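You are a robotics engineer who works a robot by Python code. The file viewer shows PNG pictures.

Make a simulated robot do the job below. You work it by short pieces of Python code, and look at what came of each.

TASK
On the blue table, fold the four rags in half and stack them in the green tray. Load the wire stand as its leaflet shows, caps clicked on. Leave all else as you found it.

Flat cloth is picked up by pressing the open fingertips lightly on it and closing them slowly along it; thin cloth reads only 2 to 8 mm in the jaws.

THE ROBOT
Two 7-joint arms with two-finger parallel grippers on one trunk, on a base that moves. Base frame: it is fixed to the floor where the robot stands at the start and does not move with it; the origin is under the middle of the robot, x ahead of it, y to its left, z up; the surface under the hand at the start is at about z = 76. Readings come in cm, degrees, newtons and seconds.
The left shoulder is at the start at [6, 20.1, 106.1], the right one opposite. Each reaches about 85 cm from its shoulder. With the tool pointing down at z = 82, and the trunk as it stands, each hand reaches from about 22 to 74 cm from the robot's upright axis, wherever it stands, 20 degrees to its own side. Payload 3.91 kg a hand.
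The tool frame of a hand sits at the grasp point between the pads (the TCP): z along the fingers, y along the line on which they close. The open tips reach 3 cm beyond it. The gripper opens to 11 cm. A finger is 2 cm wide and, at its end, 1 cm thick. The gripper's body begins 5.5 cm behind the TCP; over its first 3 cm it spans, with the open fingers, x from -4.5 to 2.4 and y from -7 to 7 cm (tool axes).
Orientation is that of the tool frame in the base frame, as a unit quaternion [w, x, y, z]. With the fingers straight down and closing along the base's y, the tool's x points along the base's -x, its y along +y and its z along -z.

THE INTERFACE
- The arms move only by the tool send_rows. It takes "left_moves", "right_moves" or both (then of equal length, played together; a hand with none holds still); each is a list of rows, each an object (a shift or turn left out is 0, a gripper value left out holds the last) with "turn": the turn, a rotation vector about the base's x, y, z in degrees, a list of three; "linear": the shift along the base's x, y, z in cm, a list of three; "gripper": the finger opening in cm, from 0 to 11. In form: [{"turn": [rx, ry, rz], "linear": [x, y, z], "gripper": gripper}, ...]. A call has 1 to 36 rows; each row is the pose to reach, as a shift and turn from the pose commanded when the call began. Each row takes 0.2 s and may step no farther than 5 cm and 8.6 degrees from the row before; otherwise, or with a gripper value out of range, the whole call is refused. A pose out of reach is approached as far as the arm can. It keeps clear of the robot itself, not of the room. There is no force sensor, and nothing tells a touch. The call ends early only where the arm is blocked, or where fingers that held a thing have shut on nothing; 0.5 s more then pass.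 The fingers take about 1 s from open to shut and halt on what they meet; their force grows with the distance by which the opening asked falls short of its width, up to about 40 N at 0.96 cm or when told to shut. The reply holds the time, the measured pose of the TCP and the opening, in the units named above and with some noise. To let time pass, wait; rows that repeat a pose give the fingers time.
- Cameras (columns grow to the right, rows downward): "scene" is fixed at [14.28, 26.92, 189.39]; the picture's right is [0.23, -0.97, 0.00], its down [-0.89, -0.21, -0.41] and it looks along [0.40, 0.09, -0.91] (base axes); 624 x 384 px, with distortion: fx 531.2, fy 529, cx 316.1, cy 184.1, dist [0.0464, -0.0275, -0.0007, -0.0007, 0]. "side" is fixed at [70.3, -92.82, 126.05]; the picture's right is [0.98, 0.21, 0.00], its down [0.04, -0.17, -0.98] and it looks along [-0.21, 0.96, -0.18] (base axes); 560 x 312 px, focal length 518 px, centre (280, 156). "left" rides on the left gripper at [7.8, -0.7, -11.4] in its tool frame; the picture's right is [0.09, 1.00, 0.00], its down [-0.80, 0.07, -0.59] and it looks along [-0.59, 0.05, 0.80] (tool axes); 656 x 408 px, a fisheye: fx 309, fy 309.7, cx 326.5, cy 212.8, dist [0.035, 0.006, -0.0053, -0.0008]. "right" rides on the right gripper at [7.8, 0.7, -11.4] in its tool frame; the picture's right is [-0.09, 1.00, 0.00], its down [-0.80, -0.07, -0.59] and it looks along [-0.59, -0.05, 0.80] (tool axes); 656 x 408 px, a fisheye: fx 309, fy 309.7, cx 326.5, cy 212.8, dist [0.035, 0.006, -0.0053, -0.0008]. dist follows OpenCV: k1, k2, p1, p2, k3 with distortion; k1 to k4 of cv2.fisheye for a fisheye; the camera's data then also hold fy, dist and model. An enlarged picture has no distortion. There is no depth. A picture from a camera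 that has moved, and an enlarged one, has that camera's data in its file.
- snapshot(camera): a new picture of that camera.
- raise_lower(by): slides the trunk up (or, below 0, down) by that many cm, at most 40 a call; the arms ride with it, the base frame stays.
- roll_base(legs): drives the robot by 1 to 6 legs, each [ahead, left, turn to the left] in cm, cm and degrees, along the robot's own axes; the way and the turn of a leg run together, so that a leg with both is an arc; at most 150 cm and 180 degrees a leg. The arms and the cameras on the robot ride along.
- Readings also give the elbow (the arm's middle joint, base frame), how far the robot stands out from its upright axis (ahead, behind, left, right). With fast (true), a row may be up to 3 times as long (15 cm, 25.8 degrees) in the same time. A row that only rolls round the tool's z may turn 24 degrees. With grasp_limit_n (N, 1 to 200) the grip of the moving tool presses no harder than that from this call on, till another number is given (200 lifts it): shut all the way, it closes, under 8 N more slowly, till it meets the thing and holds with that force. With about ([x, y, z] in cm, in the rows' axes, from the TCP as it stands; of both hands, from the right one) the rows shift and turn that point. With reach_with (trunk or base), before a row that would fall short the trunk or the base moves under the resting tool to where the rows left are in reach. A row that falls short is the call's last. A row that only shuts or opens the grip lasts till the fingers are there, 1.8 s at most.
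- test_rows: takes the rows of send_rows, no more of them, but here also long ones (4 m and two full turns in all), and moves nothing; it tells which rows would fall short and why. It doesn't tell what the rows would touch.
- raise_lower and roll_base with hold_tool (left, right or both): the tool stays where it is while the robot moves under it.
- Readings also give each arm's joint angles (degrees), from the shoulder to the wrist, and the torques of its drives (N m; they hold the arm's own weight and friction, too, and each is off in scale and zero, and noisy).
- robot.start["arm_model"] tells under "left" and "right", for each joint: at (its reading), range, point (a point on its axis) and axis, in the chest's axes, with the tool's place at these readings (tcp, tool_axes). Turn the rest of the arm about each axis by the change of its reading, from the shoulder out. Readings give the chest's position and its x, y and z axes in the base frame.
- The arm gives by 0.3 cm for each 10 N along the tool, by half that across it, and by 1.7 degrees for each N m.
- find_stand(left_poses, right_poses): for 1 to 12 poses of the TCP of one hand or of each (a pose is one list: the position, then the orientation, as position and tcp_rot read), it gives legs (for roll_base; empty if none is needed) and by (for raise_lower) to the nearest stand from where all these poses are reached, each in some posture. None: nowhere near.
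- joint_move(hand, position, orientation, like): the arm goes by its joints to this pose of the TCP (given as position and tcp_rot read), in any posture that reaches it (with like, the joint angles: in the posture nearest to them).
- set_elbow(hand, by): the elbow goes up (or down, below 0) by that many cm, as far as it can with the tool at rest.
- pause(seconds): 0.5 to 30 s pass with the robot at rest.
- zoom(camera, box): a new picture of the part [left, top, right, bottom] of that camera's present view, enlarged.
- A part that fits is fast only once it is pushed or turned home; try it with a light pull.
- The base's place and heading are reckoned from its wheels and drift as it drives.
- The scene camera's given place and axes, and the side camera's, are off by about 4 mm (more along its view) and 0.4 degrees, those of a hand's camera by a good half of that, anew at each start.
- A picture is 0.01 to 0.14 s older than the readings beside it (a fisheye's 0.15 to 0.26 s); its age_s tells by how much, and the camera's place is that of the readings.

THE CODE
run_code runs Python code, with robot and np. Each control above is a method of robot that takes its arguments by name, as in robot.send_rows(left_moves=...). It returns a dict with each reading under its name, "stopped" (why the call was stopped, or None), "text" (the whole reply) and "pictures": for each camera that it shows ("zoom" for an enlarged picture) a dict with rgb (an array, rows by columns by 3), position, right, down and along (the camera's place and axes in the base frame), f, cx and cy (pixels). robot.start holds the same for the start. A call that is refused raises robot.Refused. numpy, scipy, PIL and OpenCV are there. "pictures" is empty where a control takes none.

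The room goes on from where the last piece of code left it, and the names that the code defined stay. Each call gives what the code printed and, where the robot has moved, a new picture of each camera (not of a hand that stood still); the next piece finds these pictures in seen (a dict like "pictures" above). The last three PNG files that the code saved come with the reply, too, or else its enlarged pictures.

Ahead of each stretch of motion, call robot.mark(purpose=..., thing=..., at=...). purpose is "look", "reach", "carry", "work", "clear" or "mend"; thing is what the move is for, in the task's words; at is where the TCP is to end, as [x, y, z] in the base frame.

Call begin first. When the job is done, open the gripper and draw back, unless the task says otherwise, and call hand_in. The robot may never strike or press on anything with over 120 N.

Request:
begin()

```text
The code runs in /workdir/runs/start0.
time_s: 0.0
left_position: [43.84, 46.78, 98.94]
left_tcp_rot: [0.0, 0.0, 1.0, -0.001]
left_finger_gap: 11.01
left_joint angles: [24.8, 22.7, -4.8, 84.9, -17.5, 63.5, -22.4]
left_joint torques: [-5.14, -8.65, -0.24, -4.99, 0.07, 0.14, 0.16]
left_elbow: [17.8, 36.0, 133.5]
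right_position: [37.37, 5.1, 90.63]
right_tcp_rot: [0.0, 0.0, 1.0, -0.001]
right_finger_gap: 11.01
right_joint angles: [-65.4, 53.2, -35.9, 103.3, 18.0, 44.3, 24.0]
right_joint torques: [-3.57, -12.51, -1.32, -3.91, -0.03, -0.04, 0.02]
right_elbow: [17.3, -3.9, 133.5]
trunk travel left (down, up): [-50.5, 8.5]
robot x, y, heading: [-0.06, -0.02, -0.2]
stands out: [49.0, 29.0, 54.0, 29.0]
chest position: [0.17, 0.15, 106.04]
chest axes: [[1.0, 0.0, -0.0016], [0.0, 1.0, -0.0015], [0.0016, 0.0015, 1.0]]
at 0 s; pictures: scene, right, left, side
```

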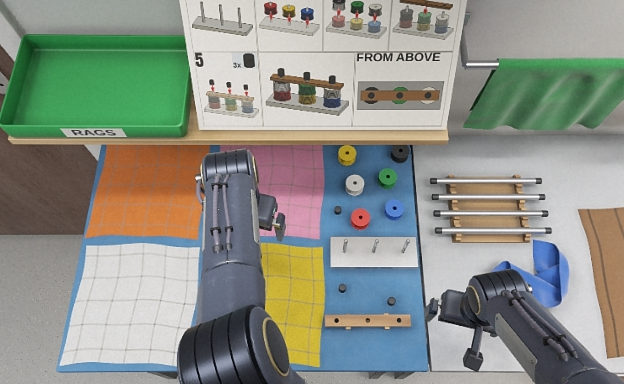

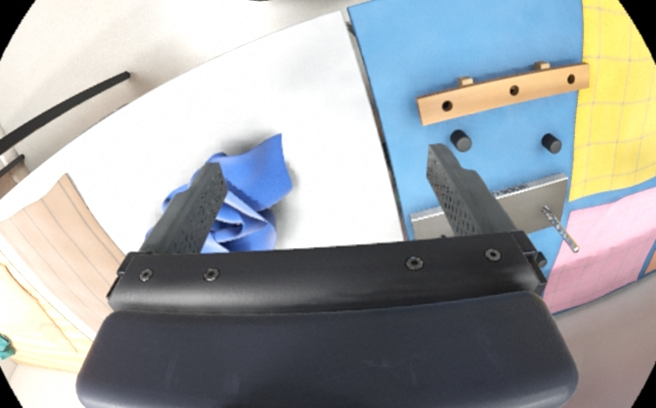

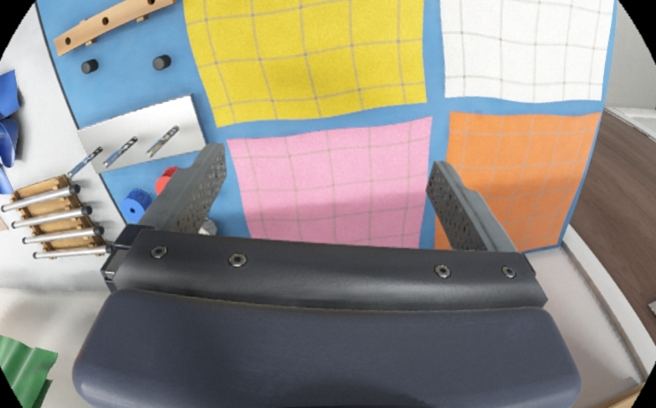

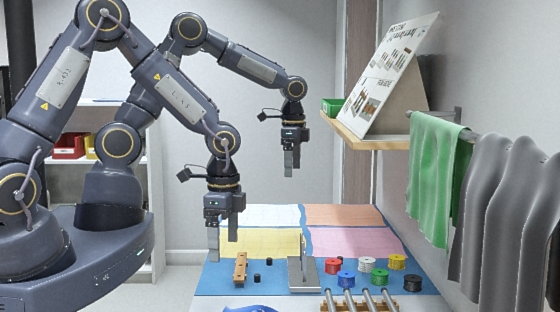

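```python
import numpy as np, cv2, json
from PIL import Image
print(robot.start.keys())
for k,v in robot.start['pictures'].items():
    print(k,{a:(b if a!='rgb' else b.shape) for a,b in v.items()})
print(robot.start['arm_model'])
z1=robot.zoom(camera='scene',box=[180,0,470,140])
z2=robot.zoom(camera='scene',box=[300,135,440,345])
z3=robot.zoom(camera='side',box=[320,0,460,150])
for z in (z1,z2,z3):
    print({a:(b if a!='rgb' else b.shape) for a,b in z['pictures']['zoom'].items()})
```

```text
dict_keys(['stopped', 'text', 'time_s', 'left_position', 'left_tcp_rot', 'left_finger_gap', 'left_joint angles', 'left_joint torques', 'left_elbow', 'right_position', 'right_tcp_rot', 'right_finger_gap', 'right_joint angles', 'right_joint torques', 'right_elbow', 'trunk travel left (down, up)', 'robot x, y, heading', 'stands out', 'chest position', 'chest axes', 'pictures', 'arm_model'])
scene {'position': array([ 14.28,  26.92, 189.39]), 'right': array([ 0.2287, -0.9735,  0.    ]), 'down': array([-0.8864, -0.2083, -0.4134]), 'along': array([ 0.4025,  0.0946, -0.9105]), 'f': 531.2, 'cx': 316.1, 'cy': 184.1, 'fy': 529.0, 'dist': array([ 0.0464, -0.0275, -0.0007, -0.0007,  0.    ]), 'model': 'radial', 'age_s': 0.064, 'rgb': (384, 624, 3)}
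right {'position': array([ 29.61,   5.77, 101.94]), 'right': array([8.870e-02, 9.961e-01, 1.000e-04]), 'down': array([ 0.8013, -0.0714,  0.594 ]), 'along': array([ 0.5916, -0.0527, -0.8045]), 'f': 309.0, 'cx': 326.5, 'cy': 212.8, 'fy': 309.7, 'dist': array([ 0.035 ,  0.006 , -0.0053, -0.0008]), 'model': 'fisheye', 'age_s': 0.208, 'rgb': (408, 656, 3)}
left {'position': array([ 36.1 ,  46.13, 110.47]), 'right': array([-0.0863,  0.9962, -0.    ]), 'down': array([0.8014, 0.0695, 0.5942]), 'along': array([ 0.592 ,  0.0512, -0.8044]), 'f': 309.0, 'cx': 326.5, 'cy': 212.8, 'fy': 309.7, 'dist': array([ 0.035 ,  0.006 , -0.0053, -0.0008]), 'model': 'fisheye', 'age_s': 0.195, 'rgb': (408, 656, 3)}
side {'position': array([ 70.3 , -92.82, 126.05]), 'right': array([0.9777, 0.21  , 0.    ]), 'down': array([ 0.0375, -0.1747, -0.9839]), 'along': array([-0.2066,  0.962 , -0.1787]), 'f': 518.0, 'cx': 280.0, 'cy': 156.0, 'age_s': 0.072, 'rgb': (312, 560, 3)}
{'left': {'at': [24.8, 22.68, -4.76, 84.91, -17.47, 63.53, -22.44], 'range': [[-129.0, 129.0], [-84.0, 118.0], [-147.0, 147.0], [2.0, 152.0], [-164.0, 164.0], [-115.0, 115.0], [-172.0, 172.0]], 'point': [[5.85, 14.49, -15.07], [5.83, 19.99, 0.06], [9.36, 24.72, 8.3], [17.61, 35.77, 27.53], [25.88, 39.19, 23.1], [43.46, 46.45, 13.7], [43.48, 46.47, 6.7]], 'axis': [[-0.0015, 0.3415, 0.9399], [-0.4189, 0.8532, -0.3107], [-0.3486, -0.4671, -0.8126], [-0.4871, 0.831, -0.2687], [-0.8286, -0.3424, 0.4431], [-0.3817, 0.9243, 0.0005], [-0.0025, -0.0015, 1.0]], 'slides': [False, False, False, False, False, False, False], 'tcp': [43.51, 46.49, -6.8], 'tool_axes': [[-1.0, 0.0001, -0.0025], [0.0001, 1.0, 0.0015], [0.0025, 0.0015, -1.0]]}, 'right': {'at': [-65.4, 53.24, -35.94, 103.32, 18.04, 44.34, 24.04], 'range': [[-129.0, 129.0], [-84.0, 118.0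], [-147.0, 147.0], [2.0, 152.0], [-164.0, 164.0], [-115.0, 115.0], [-172.0, 172.0]], 'point': [[5.85, -14.75, -15.11], [5.83, -20.3, 0.0], [9.19, -15.45, 8.25], [17.05, -4.14, 27.49], [23.44, -1.28, 20.37], [37.02, 4.79, 5.24], [37.04, 4.81, -1.76]], 'axis': [[0.0015, 0.3443, -0.9389], [-0.9095, 0.3908, 0.1418], [0.3322, 0.4779, 0.8132], [-0.5896, 0.7782, -0.2165], [0.6399, 0.2864, -0.7131], [-0.4079, 0.913, 0.0007], [0.0024, 0.0019, -1.0]], 'slides': [False, False, False, False, False, False, False], 'tcp': [37.07, 4.83, -15.26], 'tool_axes': [[-1.0, -0.0006, -0.0024], [-0.0007, 1.0, 0.0018], [0.0024, 0.0019, -1.0]]}}
{'position': array([ 14.28,  26.92, 189.39]), 'right': array([ 0.2287, -0.9735,  0.    ]), 'down': array([-0.8864, -0.2083, -0.4134]), 'along': array([ 0.4025,  0.0946, -0.9105]), 'f': 1147.1, 'cx': 292.6, 'cy': 434.1, 'age_s': 0.064, 'rgb': (382, 624, 3)}
{'position': array([ 14.28,  26.92, 189.39]), 'right': array([ 0.2287, -0.9735,  0.    ]), 'down': array([-0.8864, -0.2083, -0.4134]), 'along': array([ 0.4025,  0.0946, -0.9105]), 'f': 965.1, 'cx': 214.2, 'cy': 89.4, 'age_s': 0.064, 'rgb': (382, 624, 3)}
{'position': array([ 70.3 , -92.82, 126.05]), 'right': array([0.9777, 0.21  , 0.    ]), 'down': array([ 0.0375, -0.1747, -0.9839]), 'along': array([-0.2066,  0.962 , -0.1787]), 'f': 1077.5, 'cx': 51.2, 'cy': 324.5, 'age_s': 0.072, 'rgb': (312, 560, 3)}
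at 0 s; pictures: 002_zoom.png, 003_zoom.png, 004_zoom.png
```

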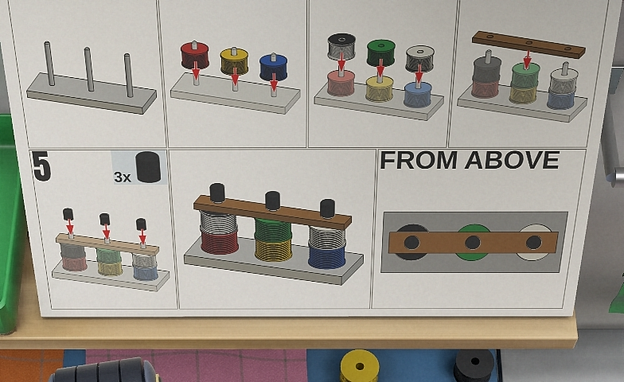

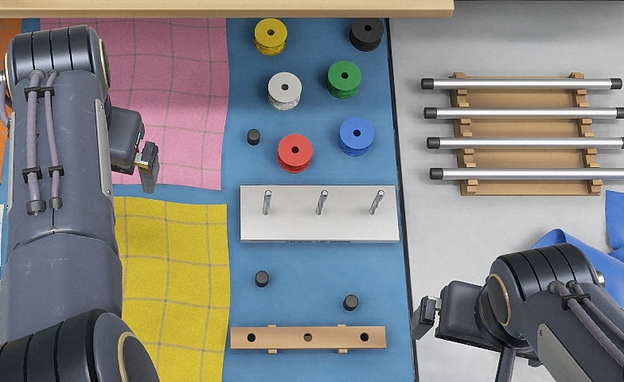

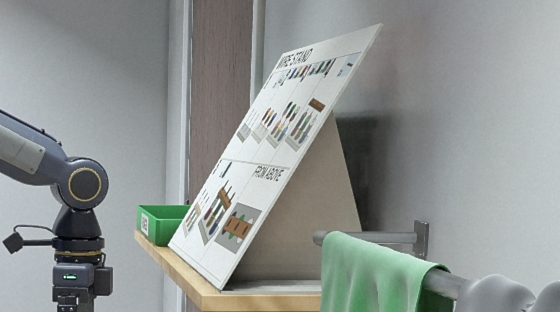

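```python
z1=robot.zoom(camera='scene',box=[185,0,325,55])
z2=robot.zoom(camera='scene',box=[320,0,460,55])
z3=robot.zoom(camera='side',box=[340,5,445,100])
```

```text
at 0 s; pictures: 005_zoom.png, 006_zoom.png, 007_zoom.png
```

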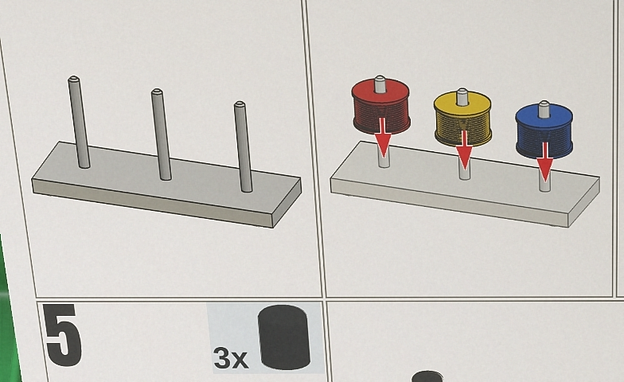

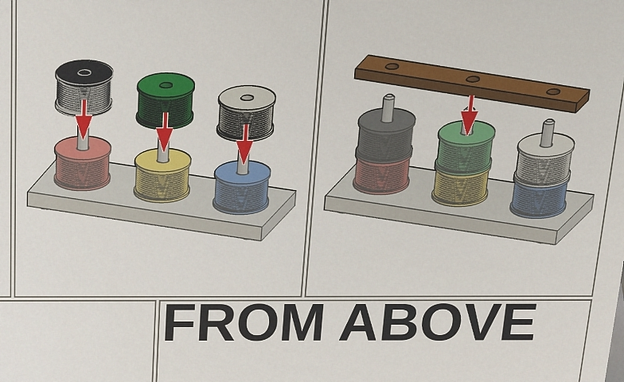

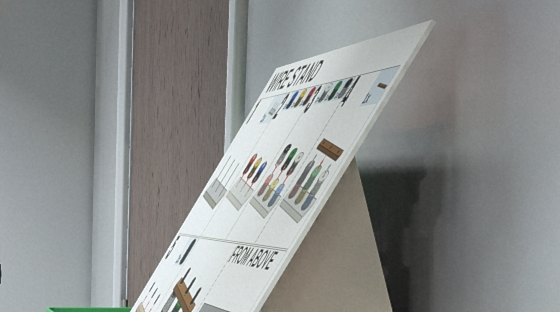

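```python
z1=robot.zoom(camera='scene',box=[190,50,360,130])
z2=robot.zoom(camera='scene',box=[320,220,424,290])
z3=robot.zoom(camera='side',box=[220,225,440,312])
```

```text
at 0 s; pictures: 008_zoom.png, 009_zoom.png, 010_zoom.png
```

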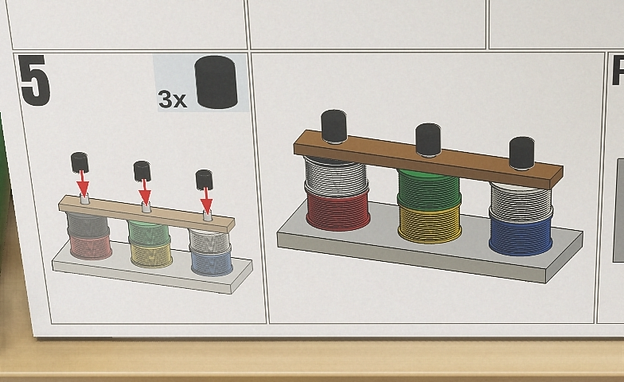

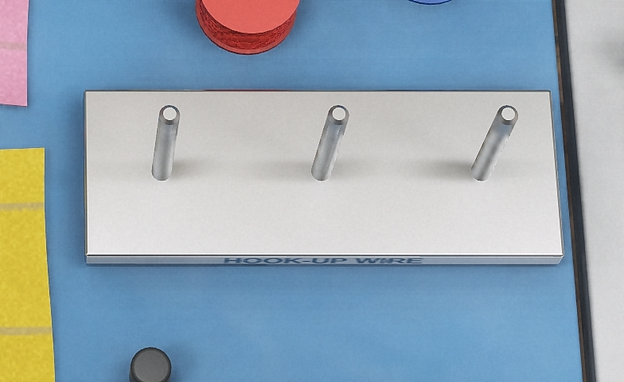

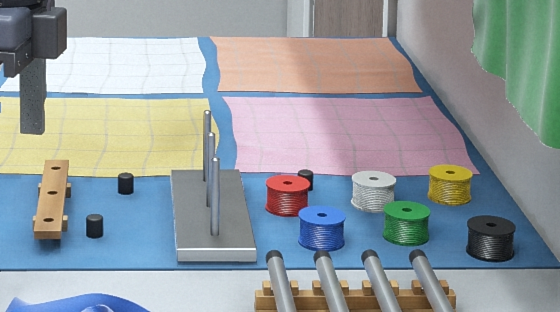

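```python
from scipy.spatial.transform import Rotation as Rot
def ray(c,u,v):
    f=c['f']; fy=c.get('fy',f)
    if c.get('model')=='fisheye':
        K=np.array([[f,0,c['cx']],[0,fy,c['cy']],[0,0,1.]])
        x,y=(u-c['cx'])/f,(v-c['cy'])/fy
        td=np.hypot(x,y); k=c['dist']; t=td
        for _ in range(20):
            t-= (t*(1+k[0]*t**2+k[1]*t**4+k[2]*t**6+k[3]*t**8)-td)/(1+3*k[0]*t**2+5*k[1]*t**4+7*k[2]*t**6+9*k[3]*t**8)
        s=np.sin(t)/max(td,1e-9)
        d=np.array([x*s,y*s,np.cos(t)])
    elif c.get('model')=='radial':
        K=np.array([[f,0,c['cx']],[0,fy,c['cy']],[0,0,1.]])
        p=cv2.undistortPoints(np.array([[[u,v]]],float),K,np.array(c['dist']))[0,0]
        d=np.array([p[0],p[1],1.])
    else:
        d=np.array([(u-c['cx'])/f,(v-c['cy'])/fy,1.])
    w=d[0]*np.array(c['right'])+d[1]*np.array(c['down'])+d[2]*np.array(c['along'])
    return np.array(c['position'],float),w/np.linalg.norm(w)
def proj(c,P):
    P=np.atleast_2d(np.array(P,float))-c['position']
    X=np.stack([P@c['right'],P@c['down'],P@c['along']],1)
    f=c['f']; fy=c.get('fy',f)
    if c.get('model')=='fisheye':
        r=np.hypot(X[:,0],X[:,1]); t=np.arctan2(r,X[:,2]); k=c['dist']
        td=t*(1+k[0]*t**2+k[1]*t**4+k[2]*t**6+k[3]*t**8)
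        x=X[:,0]/np.maximum(r,1e-9)*td; y=X[:,1]/np.maximum(r,1e-9)*td
    else:
        x=X[:,0]/X[:,2]; y=X[:,1]/X[:,2]
        if c.get('model')=='radial':
            k1,k2,p1,p2,k3=c['dist']; r2=x*x+y*y; g=1+k1*r2+k2*r2**2+k3*r2**3
            x,y=x*g+2*p1*x*y+p2*(r2+2*x*x), y*g+p1*(r2+2*y*y)+2*p2*x*y
    return np.stack([x*f+c['cx'],y*fy+c['cy']],1)
def onz(c,u,v,z):
    o,d=ray(c,u,v); return o+d*(z-o[2])/d[2]
def tri(*obs):
    A=np.zeros((3,3)); b=np.zeros(3); R=[]
    for c,u,v in obs:
        o,d=ray(c,u,v); M=np.eye(3)-np.outer(d,d); A+=M; b+=M@o; R.append((o,M))
    p=np.linalg.solve(A,b)
    return p,[round(float(np.linalg.norm(M@(p-o))),2) for o,M in R]
TH=np.arctan2(0.2287,0.9735)
U=np.array([np.cos(TH),np.sin(TH),0]); V=np.array([-np.sin(TH),np.cos(TH),0]); Z=np.array([0,0,1.])
def T(p): p=np.array(p,float); return np.array([p@U,p@V,p[2]])
def B(t): return t[0]*U+t[1]*V+t[2]*Z
np.set_printoptions(precision=2,suppress=True)
S0=robot.start['pictures']
sc=S0['scene']; sd=S0['side']
zs=z2['pictures']['zoom']; zd=z3['pictures']['zoom']
for n,a,b in [('rodL top',(169,113),(207,111)),('rodM',(338,113),(211,134)),('rodR',(508,113),(215,158)),
   ('base FR',(562,254),(176,249)),('base BR',(550,91),(255,249)),('base FL',(87,255),(171,170)),('base BL',(85,91),(239,170))]:
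    p,e=tri((zs,*a),(zd,*b)); print(n,p,T(p),e)
for n,uv in dict(wFL=(60,365),wBL=(87,246),wBR=(200,246),oFL=(85,238),oBL=(106,146),oFR=(198,236),pFR=(321,239),pBR=(325,146),yBR=(324,247),yFR=(320,366),tFL=(56,371),tFR=(427,371)).items():
    p=onz(sc,*uv,76); print(n,p,T(p))
Image.fromarray(sc['rgb']).resize((1248,768),Image.LANCZOS).save('a.png')
Image.fromarray(sd['rgb']).resize((1120,624),Image.LANCZOS).save('b.png')
```

```text
rodL top [49.59 28.91 84.17] [54.89 16.8  84.17] [0.01, 0.01]
rodM [51.06 22.64 84.13] [54.89 10.36 84.13] [0.02, 0.02]
rodR [52.5  16.34 84.23] [54.84  3.9  84.23] [0.03, 0.03]
base FR [49.76 12.6  77.1 ] [51.32  0.88 77.1 ] [0.04, 0.04]
base BR [56.44 14.11 77.06] [58.17  0.83 77.06] [0.02, 0.02]
base FL [45.53 31.02 76.94] [51.42 19.79 76.94] [0.06, 0.06]
base BL [52.23 32.6  76.89] [58.3  19.79 76.89] [0.05, 0.05]
wFL [13.65 79.55 76.  ] [31.48 74.31 76.  ]
wBL [38.15 84.48 76.  ] [56.46 73.52 76.  ]
wBR [43.75 60.32 76.  ] [56.39 48.71 76.  ]
oFL [39.78 85.66 76.  ] [58.32 74.29 76.  ]
oBL [62.67 90.19 76.  ] [81.64 73.47 76.  ]
oFR [45.88 61.5  76.  ] [58.73 49.38 76.  ]
pFR [51.46 34.53 76.  ] [58.   21.85 76.  ]
pBR [74.81 38.93 76.  ] [81.73 20.79 76.  ]
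yBR [49.79 33.46 76.  ] [56.13 21.19 76.  ]
yFR [25.13 28.65 76.  ] [31.02 22.15 76.  ]
tFL [12.42 79.83 76.  ] [30.35 74.87 76.  ]
tFR [29.17  7.51 76.  ] [30.12  0.64 76.  ]
at 0 s; pictures: a.png, b.png
```

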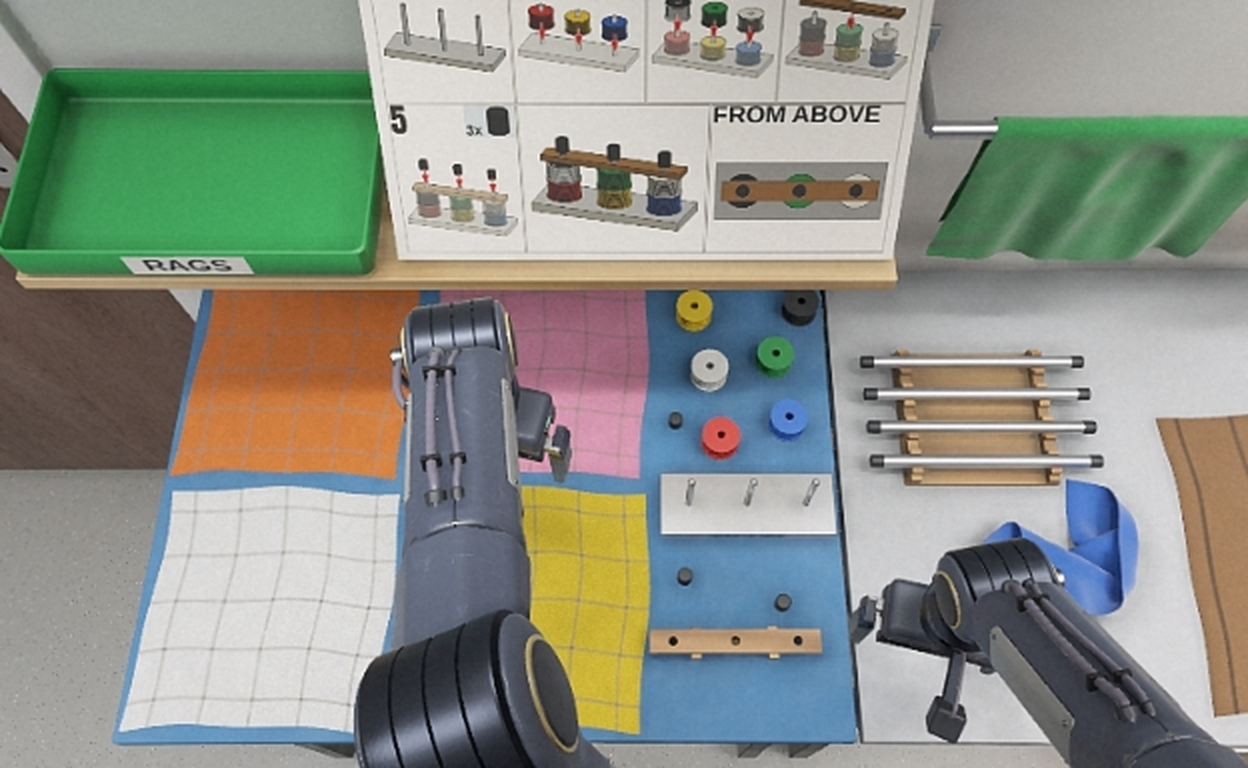

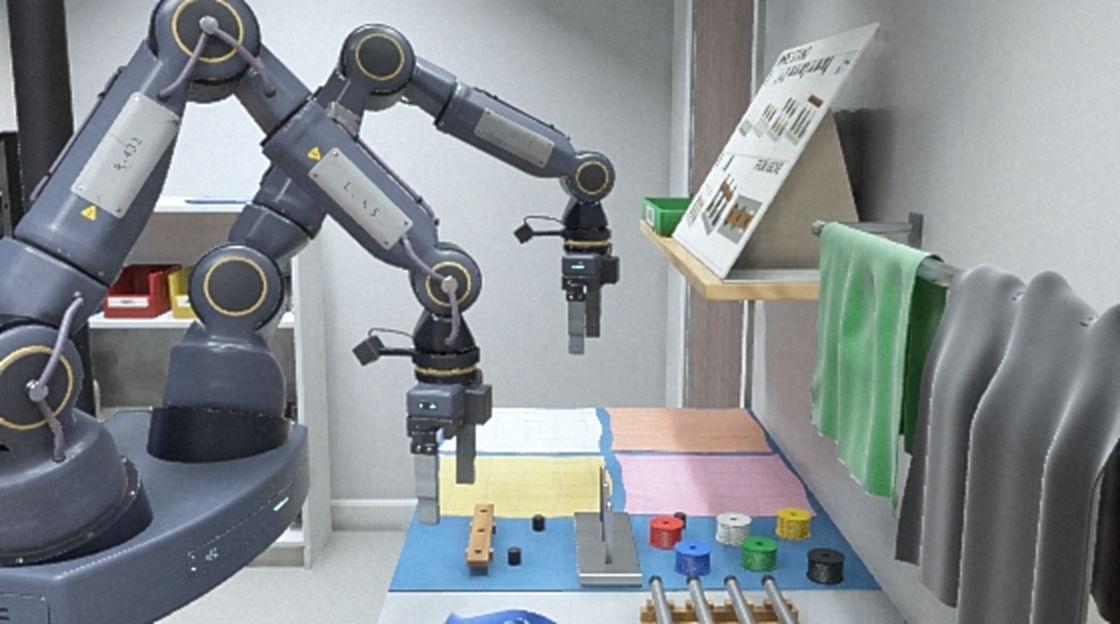

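```python
def zoom(cam,box,name=None):
    z=robot.zoom(camera=cam,box=box)['pictures']['zoom']
    if name: Image.fromarray(z['rgb']).save(name)
    return z
zA=zoom('scene',[320,140,424,235],'a.png')
zB=zoom('side',[315,245,435,305],'b.png')
zC=zoom('side',[305,85,425,160],'c.png')
```

```text
at 0 s; pictures: a.png, b.png, c.png
```

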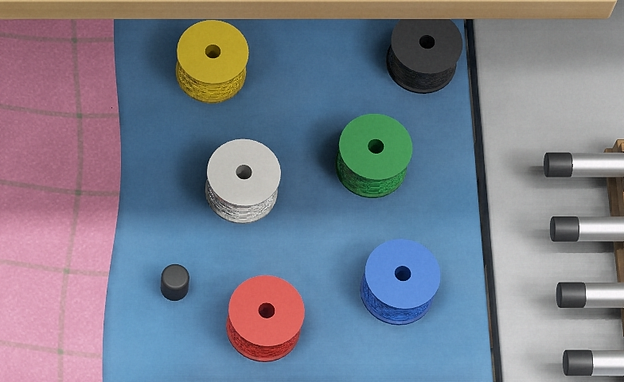

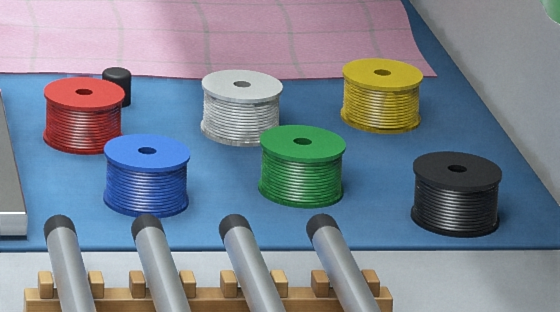

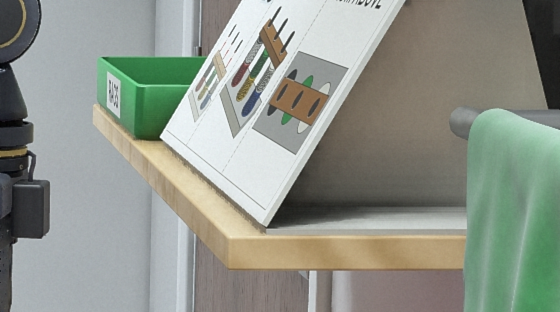

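```python
zD=zoom('scene',[316,275,420,339],'a.png')
zE=zoom('side',[220,240,313,302],'b.png')
zF=zoom('scene',[0,25,205,150],'c.png')
```

```text
at 0 s; pictures: a.png, b.png, c.png
```

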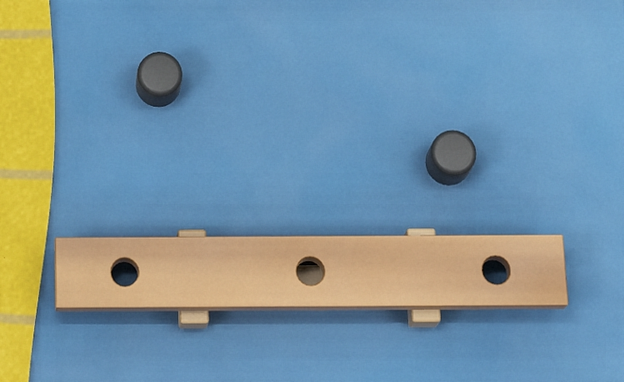

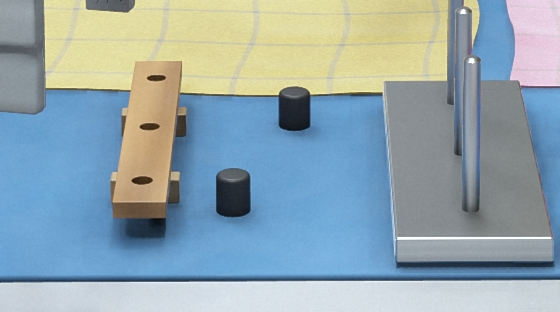

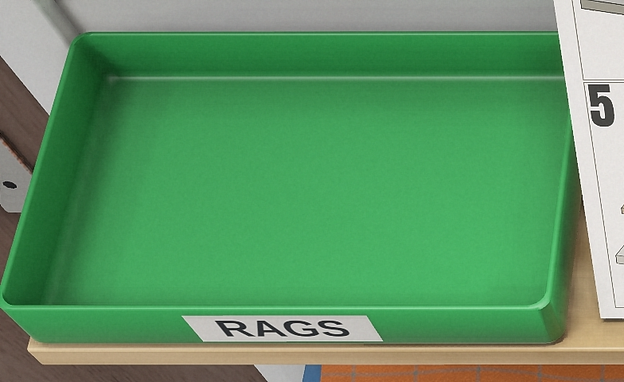

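```python
P={}
for n,a,b in [('red',(266.5,310),(83.5,92)),('blue',(402.5,273),(146.5,150.5)),('white',(243.5,172),(242.5,84)),('green',(375.5,146),(302.5,141)),('yellow',(212.5,51.5),(382.5,72.5)),('black',(426.5,41.5),(457,168)),('cap3',(175,277),(117,73))]:
    p,e=tri((zA,*a),(zB,*b)); P[n]=p; print(n,p,T(p),e)
for n,a,b in [('cap1',(159.5,73),(294.5,91)),('cap2',(452,151),(233,174)),('hL',(124.5,271),(156,77.5)),('hM',(310.5,270.5),(149.5,126.5)),('hR',(496,269.5),(142,180.5)),
   ('bar FR',(568,304),(112,203)),('bar BR',(562,235),(165,203)),('bar FL',(56,307),(136,61)),('bar BL',(56,238),(181,61))]:
    p,e=tri((zD,*a),(zE,*b)); P[n]=p; print(n,p,T(p),e)
# sizes
def size(c,px,p): return px*((p-c['position'])@c['along'])/c['f']
print('spool d',size(zA,77,P['red']),size(zB,81,P['red']),'hole',size(zA,17,P['red']),'h',size(zB,138-92,P['red'])/0.92)
print('cap d',size(zD,46,P['cap1']),size(zE,32,P['cap1']),'h',size(zE,124-91,P['cap1'])/0.92)
print('bar hole',size(zD,29,P['hM']),'thick',size(zE,15,P['bar FR'])/.92,'rod d',size(zE,17,B([54.84,3.9,84])))
for n,a,b in [('shelf FL',(28,348),(93,105)),('tray FL top',(3,303),(98,58)),('tray FR top',(548,305),(136,86))]:
    p,e=tri((zF,*a),(zC,*b)); P[n]=p; print(n,p,T(p),e)
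p,e=tri((sc,448.5,138.5),(zC,229,238)); print('shelf FR top',T(p),e)
p,e=tri((sc,447,143),(zC,229,269)); print('shelf FR bot',T(p),e)
p,e=tri((sc,446.5,129),(zC,264,226)); print('leaflet FR bot',T(p),e)
p,e=tri((sc,199,129),(zC,160,137)); print('leaflet FL bot',T(p),e)
```

```text
red [57.77 26.93 78.22] [62.4  13.   78.22] [0.0, 0.0]
blue [61.67 19.92 78.26] [64.59  5.28 78.26] [0.02, 0.02]
white [65.82 29.87 78.18] [70.91 14.02 78.18] [0.02, 0.02]
green [69.13 22.77 78.23] [72.5   6.36 78.23] [0.01, 0.01]
yellow [73.06 33.2  78.14] [78.72 15.61 78.14] [0.01, 0.01]
black [76.52 21.03 78.24] [79.3   2.97 78.24] [0.03, 0.03]
cap3 [58.96 32.37 77.27] [64.81 18.03 77.27] [0.04, 0.04]
cap1 [41.63 27.62 77.42] [46.84 17.37 77.42] [0.07, 0.07]
cap2 [41.24 16.99 77.44] [44.04  7.1  77.44] [0.05, 0.05]
hL [34.51 27.35 77.66] [39.85 18.73 77.66] [0.07, 0.07]
hM [36.01 21.08 77.67] [39.88 12.29 77.67] [0.07, 0.07]
hR [37.5  14.83 77.69] [39.9   5.86 77.69] [0.07, 0.07]
bar FR [36.9  12.21 77.68] [38.72  3.44 77.68] [0.05, 0.05]
bar BR [39.19 12.78 77.64] [41.08  3.47 77.64] [0.06, 0.06]
bar FL [32.81 29.4  77.63] [38.67 21.12 77.63] [0.1, 0.1]
bar BL [35.09 29.92 77.63] [41.   21.1  77.63] [0.08, 0.08]
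spool d 4.295063154914947 4.232617485822761 hole 0.9482606965396638 h 2.6127268431004693
cap d 1.639784061349449 1.601583949656466 h 1.7952537479165551
bar hole 1.0053419131600005 thick 0.7291304307771302 rod d 0.757780465246244
shelf FL [ 45.89  88.04 109.37] [ 64.81  75.22 109.37] [0.05, 0.05]
tray FL top [ 46.42  87.49 113.42] [ 65.2   74.55 113.42] [0.15, 0.15]
tray FR top [ 52.98  58.69 113.53] [ 65.    45.02 113.53] [0.16, 0.16]
shelf FR top [ 64.64   0.33 109.63] [0.2, 0.2]
shelf FR bot [ 64.65   0.23 108.06] [0.18, 0.18]
leaflet FR bot [ 66.35   0.61 110.15] [0.09, 0.09]
leaflet FL bot [ 66.42  43.02 110.1 ] [0.06, 0.06]
at 0 s; pictures: none, as the robot has not moved
```

```python
zG=zoom('side',[0,150,230,312],'a.png')
zH=zoom('scene',[40,230,440,384],'b.png')
Image.fromarray(S0['right']['rgb']).resize((1312,816),Image.LANCZOS).save('c.png')
for n,uv in dict(trayBL=(77,33),trayBR=(555,33)).items(): print(n,T(onz(zF,*uv,113.45)))
for n,uv in dict(floorBL=(108,79)).items(): print(n,T(onz(zF,*uv,109.8)))
print('wall foot',T(onz(sc,470,134,75.7)),T(onz(zB,530,190,75.7)))
for uv in [(290,1),(130,75),(0,140)]:
    o,d=ray(S0['right'],*uv); print(uv,d,onz(S0['right'],*uv,0),onz(S0['right'],*uv,30))
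```

```text
trayBL [ 83.73  74.68 113.45]
trayBR [ 83.73  46.57 113.45]
floorBL [ 83.28  74.5  109.8 ]
wall foot [ 85.19 -14.71  75.7 ] [83.87  6.01 75.7 ]
(290, 1) [-0.05 -0.1  -0.99] [24.65 -4.84  0.  ] [26.11 -1.72 30.  ]
(130, 75) [ 0.06 -0.57 -0.82] [ 37.36 -65.57   0.  ] [ 35.08 -44.58  30.  ]
(0, 140) [ 0.07 -0.85 -0.52] [  43.91 -162.72    0.  ] [  39.7  -113.14   30.  ]
at 0 s; pictures: a.png, b.png, c.png
```

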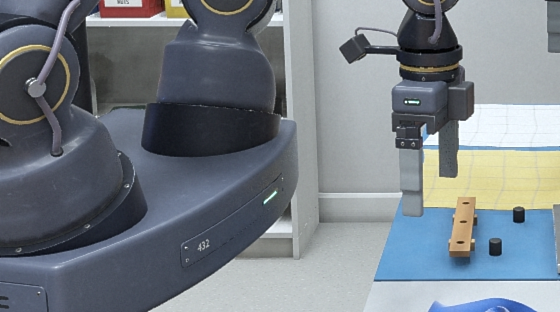

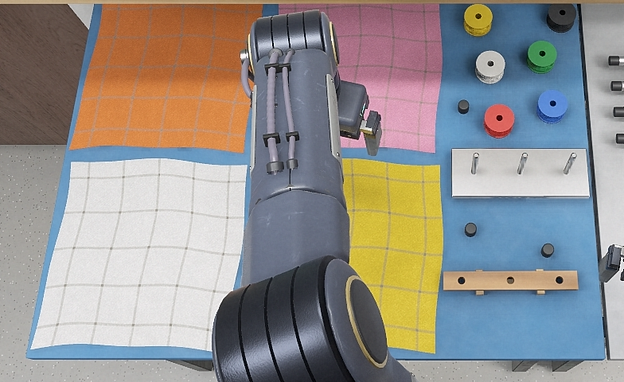

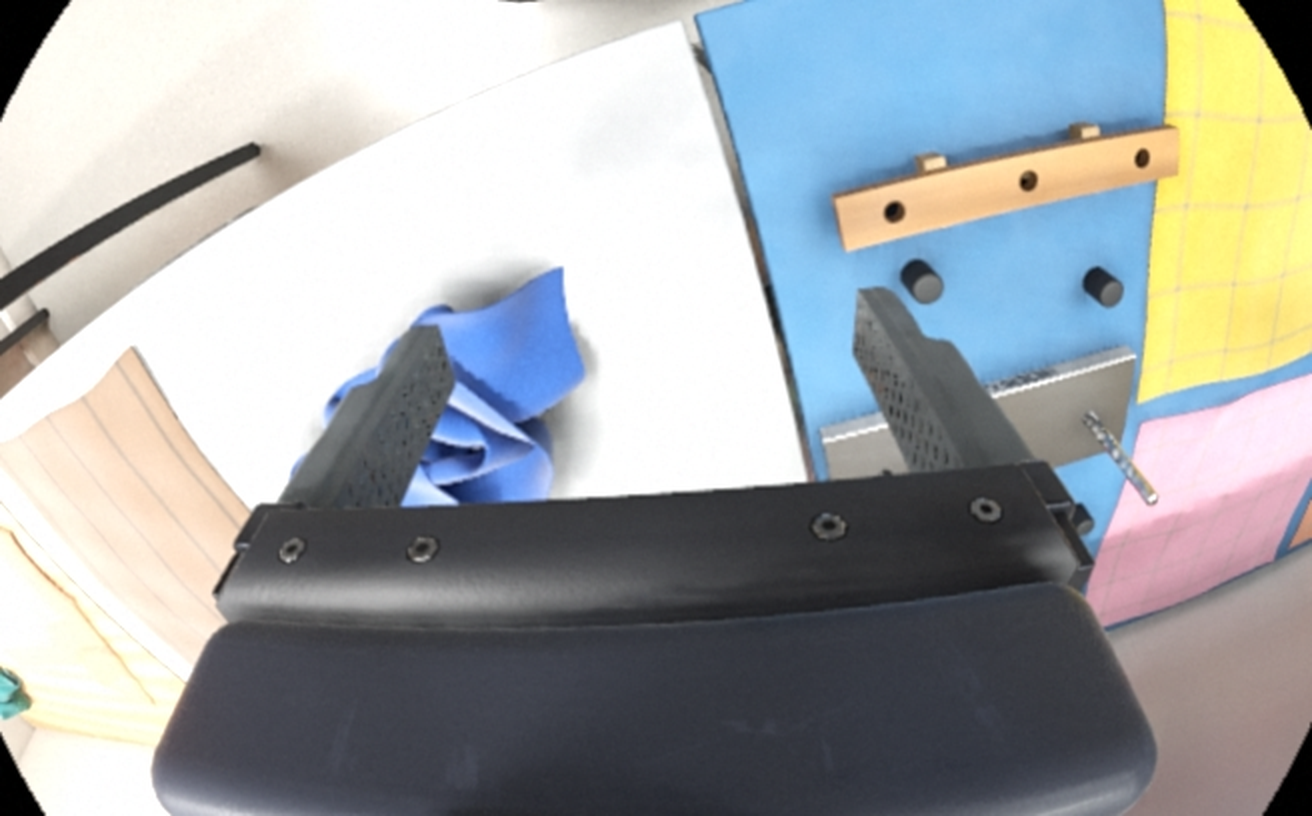

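```python
def Rq(q): return Rot.from_quat([q[1],q[2],q[3],q[0]]).as_matrix()
def toQ(R): q=Rot.from_matrix(R).as_quat(); return [float(q[3]),float(q[0]),float(q[1]),float(q[2])]
def draw(c,pts,name,scale=2,col=(255,0,0),r=2):
    im=cv2.resize(c['rgb'],None,fx=scale,fy=scale,interpolation=cv2.INTER_CUBIC).copy()
    if len(pts):
        for u,v in proj(c,pts):
            cv2.circle(im,(int(round((u+.5)*scale-.5)),int(round((v+.5)*scale-.5))),r,col,-1)
    Image.fromarray(im).save(name)
st=robot.start
def tips(st,h,gap=None):
    p=np.array(st[h+'_position']); R=Rq(st[h+'_tcp_rot']); g=(gap if gap is not None else st[h+'_finger_gap'])/2
    return np.array([p+R@np.array([x,y*(g+t),3]) for y in(-1,1) for t in (0,1) for x in(-1,1)])
zI=zoom('side',[180,215,273,270]); draw(zI,tips(st,'right'),'a.png')
zJ=zoom('side',[245,135,338,187]); draw(zJ,tips(st,'left'),'b.png')
zK=zoom('right',[200,0,420,60],'c.png')
```

```text
at 0 s; pictures: a.png, b.png, c.png
```

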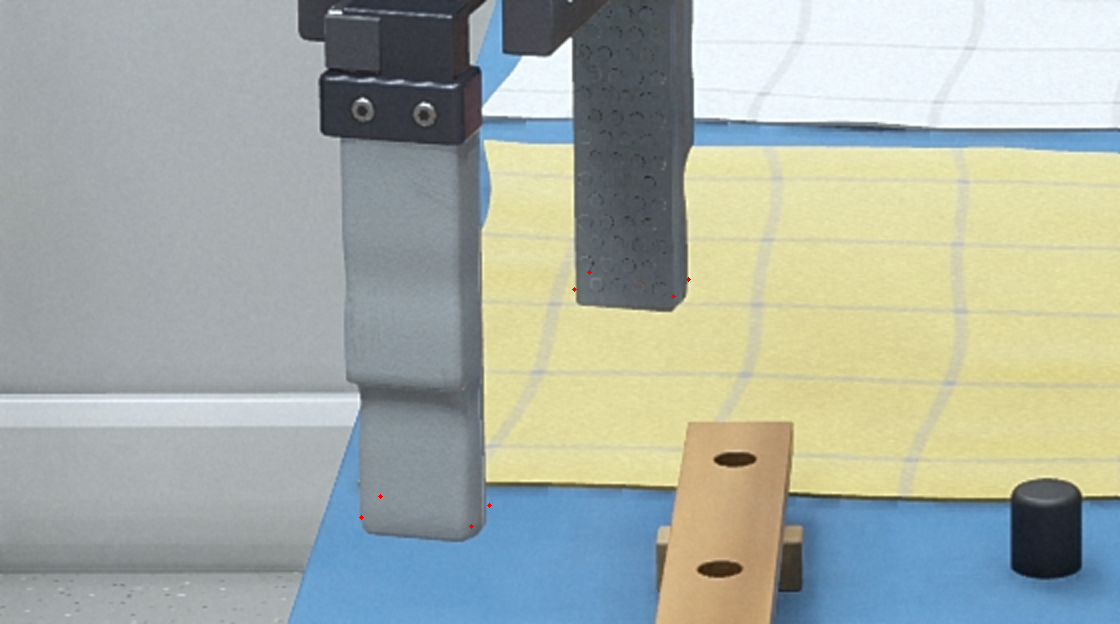

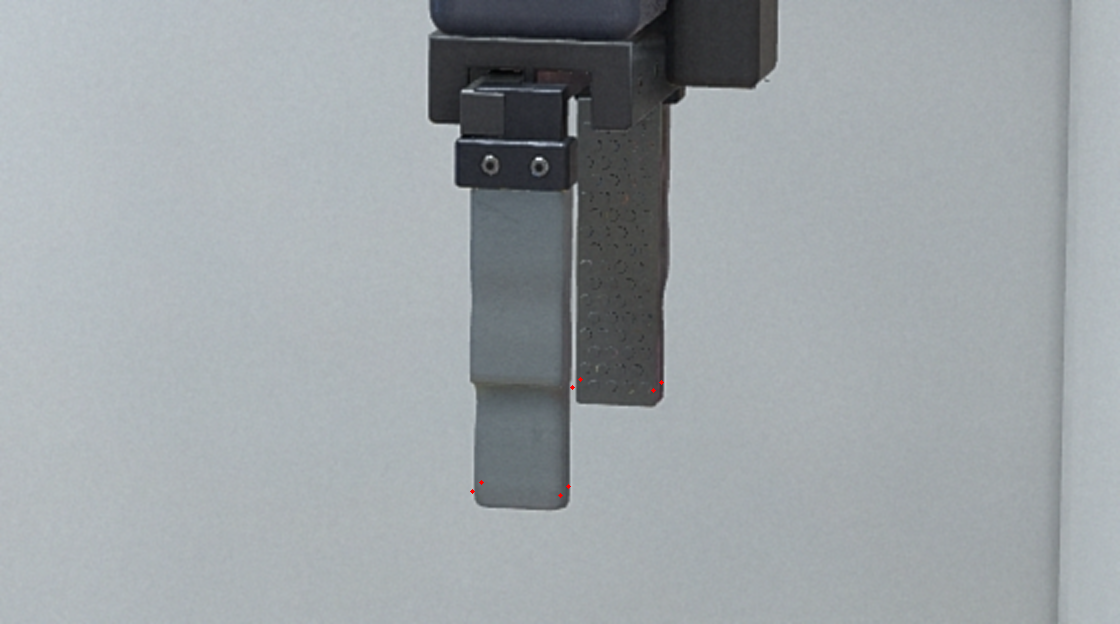

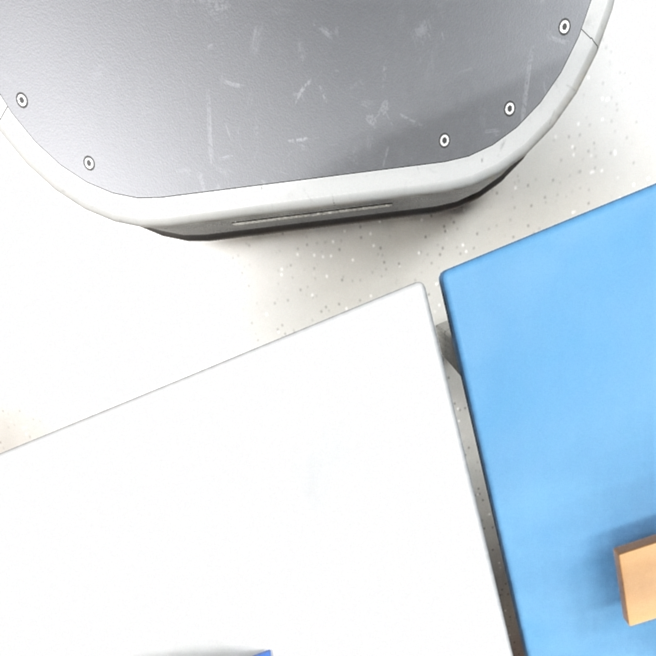

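```python
print({k:v for k,v in zK.items() if k!='rgb'})
for z in (5,20,30):
    print(z,[onz(zK,*uv,z)[:2] for uv in [(0,135),(60,195),(140,226),(310,207),(470,183),(560,125),(612,20)]])
print([onz(zK,*uv,3)[:2] for uv in [(145,229),(195,240),(440,210),(520,162)]])
print('table corner',T(onz(zK,441,273,76)))
zL=zoom('right',[150,0,500,60],'a.png')
zM=zoom('scene',[130,350,210,384],'b.png')
zN=zoom('scene',[350,350,440,384],'c.png')
```

```text
{'position': array([ 29.61,   5.77, 101.94]), 'right': array([0.09, 1.  , 0.  ]), 'down': array([ 0.8 , -0.07,  0.59]), 'along': array([ 0.59, -0.05, -0.8 ]), 'f': 750.6, 'cx': 381.8, 'cy': 848.2, 'age_s': 0.208}
5 [array([ 14.39, -29.04]), array([ 19.06, -24.87]), array([ 22.05, -17.73]), array([22.12, -0.66]), array([21.74, 15.07]), array([18.39, 23.55]), array([11.99, 27.79])]
20 [array([ 16.75, -23.65]), array([ 20.7 , -20.13]), array([ 23.22, -14.09]), array([23.28,  0.34]), array([22.95, 13.63]), array([20.12, 20.8 ]), array([14.72, 24.38])]
30 [array([ 18.32, -20.06]), array([ 21.78, -16.96]), array([ 24.  , -11.67]), array([24.05,  1.  ]), array([23.77, 12.67]), array([21.28, 18.97]), array([16.53, 22.11])]
[array([ 22.17, -17.77]), array([ 23.47, -12.91]), array([23.35, 12.21]), array([20.46, 20.16])]
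table corner [30.21  0.53 76.  ]
at 0 s; pictures: a.png, b.png, c.png
```

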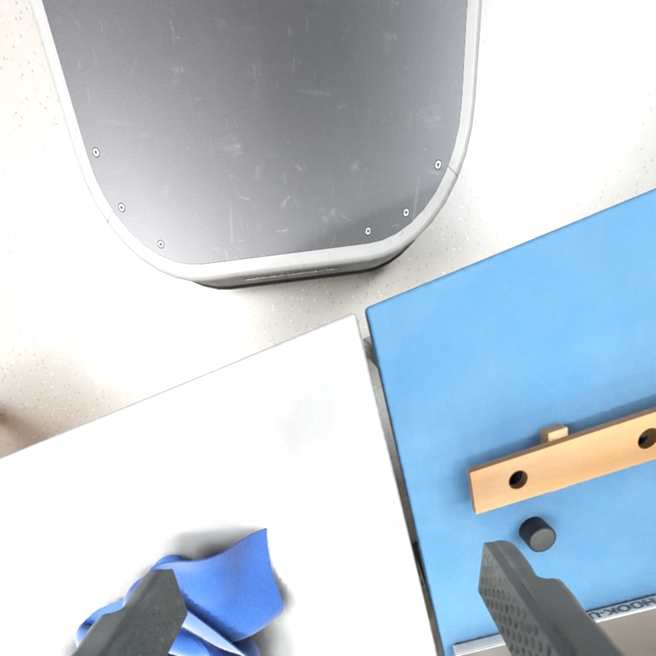

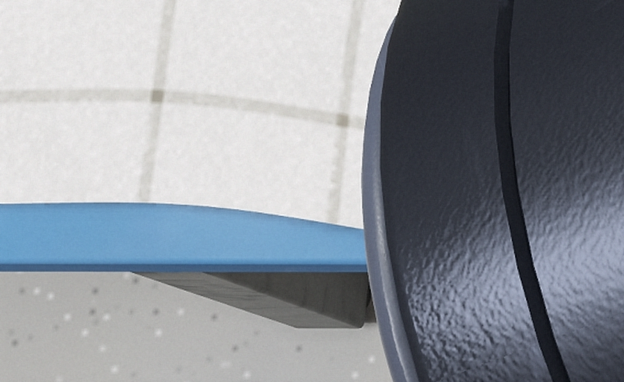

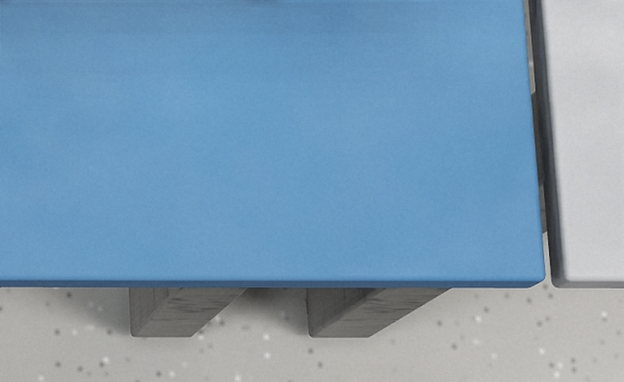

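```python
print('legs',[T(onz(zM,*uv,0)) for uv in [(297,327),(363,327)]],[T(onz(zN,*uv,0)) for uv in [(133,337),(192,337),(310,337),(370,337)]])
print([onz(zL,*uv,23)[:2] for uv in [(33,5),(75,140),(107,220),(190,280),(400,235),(460,175),(481,20)]])
AM=robot.start['arm_model']
def fk(h,q):
    m=AM[h]; R=np.eye(3); t=np.zeros(3); pts=[]; axs=[]
    for i in range(7):
        p=R@np.array(m['point'][i])+t; a=R@np.array(m['axis'][i]); a/=np.linalg.norm(a)
        pts.append(p); axs.append(a)
        Ri=Rot.from_rotvec(a*np.radians(q[i]-m['at'][i])).as_matrix()
        R=Ri@R; t=Ri@(t-p)+p
    return R@np.array(m['tcp'])+t, R@np.array(m['tool_axes']).T, np.array(pts), np.array(axs)
def ik(h,p,Rt,q0,iters=200,fix=None):
    q=np.array(q0,float); rg=np.array(AM[h]['range'])
    for _ in range(iters):
        c,R,pts,axs=fk(h,q)
        e=np.r_[p-c,20*Rot.from_matrix(Rt@R.T).as_rotvec()]
        if np.linalg.norm(e)<0.01: break
        J=np.array([np.r_[np.cross(axs[i],c-pts[i]),20*axs[i]] for i in range(7)]).T
        if fix is not None: J[:,fix]=0
        dq=J.T@np.linalg.solve(J@J.T+1.0*np.eye(6),e)
        dq=np.degrees(dq); dq*=min(1,10/np.abs(dq).max())
        q=np.clip(q+dq,rg[:,0]+1,rg[:,1]-1)
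    return q,np.linalg.norm(e)
def Rz(a): return Rot.from_euler('z',a,degrees=True).as_matrix()
RD=np.array([[-1,0,0],[0,1,0],[0,0,-1.]])
RT=Rz(np.degrees(TH))
def Rtool(yaw=0,tilt=0,roll=0):
    # in table axes: yaw about the vertical first, then tilt (tips forward, +u), roll (tips to the left)
    return RT@Rot.from_rotvec(np.radians([roll,0,0])).as_matrix()@Rot.from_rotvec(np.radians([0,-tilt,0])).as_matrix()@Rz(yaw)@RD
def solve(h,t,R,stand,q0=None):
    bu,bv,hd,cz=stand
    Rc=Rz(np.degrees(TH)+hd); pc=B([bu,bv,cz])
    q,e=ik(h,Rc.T@(B(t)-pc),Rc.T@R,q0 if q0 is not None else AM[h]['at'])
    c,R_,pts,axs=fk(h,q)
    return q,e,np.array([T(Rc@p+pc) for p in pts])
poses={'white':(43.8,61.5,79,0),'yellow':(43.8,34.5,79,0),'orange':(70.8,61.5,79,0),'pink':(70.8,34.5,79,0),'trayA':(79.5,60,125,35),'trayB':(70,60,114,25)}
for stand in [(11,40,0,106),(11,40,0,112),(11,40,8,112),(13,42,0,110)]:
    print(stand)
    for n,(u,v,z,tl) in poses.items():
        for h,s in (('left',1),('right',-1)):
            q,e,pts=solve(h,[u,v+s*10.3,z],Rtool(-90,tl),stand)
            print('  ',n,h,'e %.1f'%e,np.round(q),'el',np.round(pts[3]),'wr',np.round(pts[5]))
```

```text
legs [array([34.46, 72.21,  0.  ]), array([34.46, 69.4 ,  0.  ])] [array([34.3,  5.2,  0. ]), array([34.3 ,  2.36,  0.  ]), array([34.3 , -3.32,  0.  ]), array([34.3 , -6.21,  0.  ])]
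[array([ -0.52, -23.87]), array([  9.33, -23.62]), array([ 16.48, -22.52]), array([ 23.36, -13.4 ]), array([21.33, 15.63]), array([16.45, 23.09]), array([ 4.76, 24.38])]
(11, 40, 0, 106)
   white left e 0.0 [ 21.  36.  -6. 125. -55.  17. -63.] el [ 35.  76. 129.] wr [ 44.  72. 100.]
   white right e 0.0 [-78.  79. -42. 100.  54.  41.  99.] el [ 24.  48. 123.] wr [ 44.  51. 100.]
   yellow left e 0.0 [-22.  54.   2. 122. -60.  23.  -7.] el [ 42.  57. 128.] wr [44. 45. 99.]
   yellow right e 0.0 [-37.  55. -37. 129.  54.  12.  49.] el [ 39.  28. 130.] wr [ 44.  24. 100.]
   orange left e 0.0 [ 20.  63.  12.  62. -37.  56. -83.] el [ 45.  75. 117.] wr [ 71.  72. 100.]
   orange right e 0.0 [-39.  97. -53.  30.  40.  72. 110.] el [ 43.  41. 109.] wr [ 71.  51. 100.]
   pink left e 0.0 [ -6.  74.  14.  60. -40.  58. -55.] el [ 49.  60. 116.] wr [ 71.  45. 100.]
   pink right e 0.0 [-27.  79. -54.  66.  41.  55.  73.] el [ 46.  32. 117.] wr [ 71.  24. 100.]
   trayA left e 0.0 [  2.  41.  18.  28. -33.  78. -91.] el [ 39.  70. 130.] wr [ 68.  70. 142.]
   trayA right e 26.9 [-25.  77. -61.   3.  32. 110. 129.] el [ 47.  30. 118.] wr [ 75.  39. 128.]
   trayB left e 0.0 [ 12.  24.  17.  71. -29.  62. -84.] el [ 30.  73. 134.] wr [ 61.  70. 133.]
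   trayB right e 0.0 [-61.  66. -67.  46.  31.  74. 108.] el [ 32.  40. 128.] wr [ 61.  50. 133.]
(11, 40, 0, 112)
   white left e 0.0 [ 14.  50. -19. 121. -60.   4. -56.] el [ 42.  73. 131.] wr [ 44.  72. 100.]
   white right e 0.0 [-74.  86. -37.  97.  58.  34.  96.] el [ 26.  49. 125.] wr [44. 51. 99.]
   yellow left e 0.0 [-29.  66.  -9. 118. -64.  10.  -1.] el [ 44.  50. 130.] wr [44. 45. 99.]
   yellow right e 0.0 [-19.  61. -20. 125.  55.  -3.  44.] el [ 45.  23. 131.] wr [ 44.  24. 100.]
   orange left e 0.0 [ 21.  70.  11.  59. -38.  51. -83.] el [ 47.  75. 119.] wr [ 71.  72. 100.]
   orange right e 0.0 [-34. 105. -53.  23.  40.  69. 113.] el [ 44.  40. 110.] wr [ 71.  51. 100.]
   pink left e 0.0 [ -4.  81.  13.  56. -42.  54. -55.] el [ 50.  59. 118.] wr [ 71.  45. 100.]
   pink right e 0.0 [-24.  86. -52.  63.  43.  51.  72.] el [ 48.  31. 119.] wr [ 71.  24. 100.]
   trayA left e 0.0 [  7.  37.  18.  46. -33.  65. -87.] el [ 37.  72. 137.] wr [ 68.  70. 142.]
   trayA right e 10.0 [-33.  77. -65.   3.  31.  90. 120.] el [ 45.  34. 126.] wr [ 71.  46. 137.]
   trayB left e 0.0 [ 15.  26.  16.  79. -31.  53. -82.] el [ 31.  74. 139.] wr [ 61.  70. 133.]
   trayB right e 0.0 [-63.  69. -67.  56.  33.  65. 106.] el [ 31.  42. 133.] wr [ 61.  50. 133.]
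(11, 40, 8, 112)
   white left e 0.0 [ 10.  52. -11. 117. -61.  12. -55.] el [ 38.  76. 130.] wr [ 44.  72. 100.]
   white right e 0.0 [-69.  84. -38. 102.  61.  31.  94.] el [ 28.  50. 126.] wr [ 44.  51. 100.]
   yellow left e 0.0 [-28.  68.  -1. 113. -63.  19.  -7.] el [ 43.  55. 129.] wr [44. 45. 99.]
   yellow right e 0.0 [ -3.  57. -14. 130.  50. -11.  45.] el [ 48.  20. 130.] wr [ 44.  24. 100.]
   orange left e 0.0 [ 12.  78.  13.  49. -40.  57. -85.] el [ 45.  74. 116.] wr [ 71.  72. 100.]
   orange right e 0.0 [-34.  98. -54.  41.  44.  62. 106.] el [ 44.  44. 114.] wr [ 71.  51. 100.]
   pink left e 0.0 [-12.  89.  16.  44. -42.  60. -59.] el [ 48.  59. 115.] wr [ 71.  45. 100.]
   pink right e 0.0 [-18.  80. -52.  71.  45.  47.  67.] el [ 50.  33. 121.] wr [ 71.  24. 100.]
   trayA left e 0.0 [ -2.  47.  21.  34. -36.  70. -89.] el [ 38.  71. 134.] wr [ 68.  70. 142.]
   trayA right e 0.0 [-42.  67. -71.  24.  31.  76. 111.] el [ 40.  39. 132.] wr [ 68.  50. 142.]
   trayB left e 0.0 [  7.  34.  19.  72. -35.  56. -80.] el [ 31.  75. 138.] wr [ 61.  70. 133.]
   trayB right e 0.0 [-62.  65. -71.  65.  34.  62. 104.] el [ 31.  43. 135.] wr [ 61.  50. 133.]
(13, 42, 0, 110)
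   white left e 0.0 [  5.  48. -25. 127. -64.   0. -48.] el [ 44.  72. 131.] wr [ 44.  72. 100.]
   white right e 0.0 [-75.  81. -37. 104.  59.  32.  93.] el [ 27.  50. 126.] wr [ 44.  51. 100.]
   yellow left e 0.0 [-32.  63.  -6. 121. -65.  13.   5.] el [ 44.  52. 130.] wr [ 44.  45. 100.]
   yellow right e 0.0 [-16.  56. -20. 131.  52.  -5.  42.] el [ 46.  22. 131.] wr [ 44.  24. 100.]
   orange left e 0.0 [ 19.  65.  10.  68. -39.  49. -79.] el [ 48.  76. 120.] wr [ 71.  72. 100.]
   orange right e 0.0 [-42.  97. -52.  42.  42.  63. 105.] el [ 44.  44. 114.] wr [ 71.  51. 100.]
   pink left e 0.0 [ -7.  78.  13.  62. -42.  53. -50.] el [ 52.  61. 118.] wr [ 71.  45. 100.]
   pink right e 0.0 [-25.  81. -52.  71.  43.  49.  68.] el [ 49.  33. 120.] wr [ 71.  24. 100.]
   trayA left e 0.0 [  5.  33.  18.  50. -33.  66. -84.] el [ 37.  73. 136.] wr [ 68.  70. 142.]
   trayA right e 0.0 [-42.  70. -67.  11.  31.  83. 113.] el [ 42.  38. 128.] wr [ 68.  50. 142.]
   trayB left e 0.0 [ 12.  22.  16.  83. -31.  54. -79.] el [ 31.  75. 139.] wr [ 61.  70. 133.]
   trayB right e 0.0 [-67.  65. -68.  62.  32.  64. 104.] el [ 31.  43. 133.] wr [ 61.  50. 133.]
at 0 s; pictures: none, as the robot has not moved
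```

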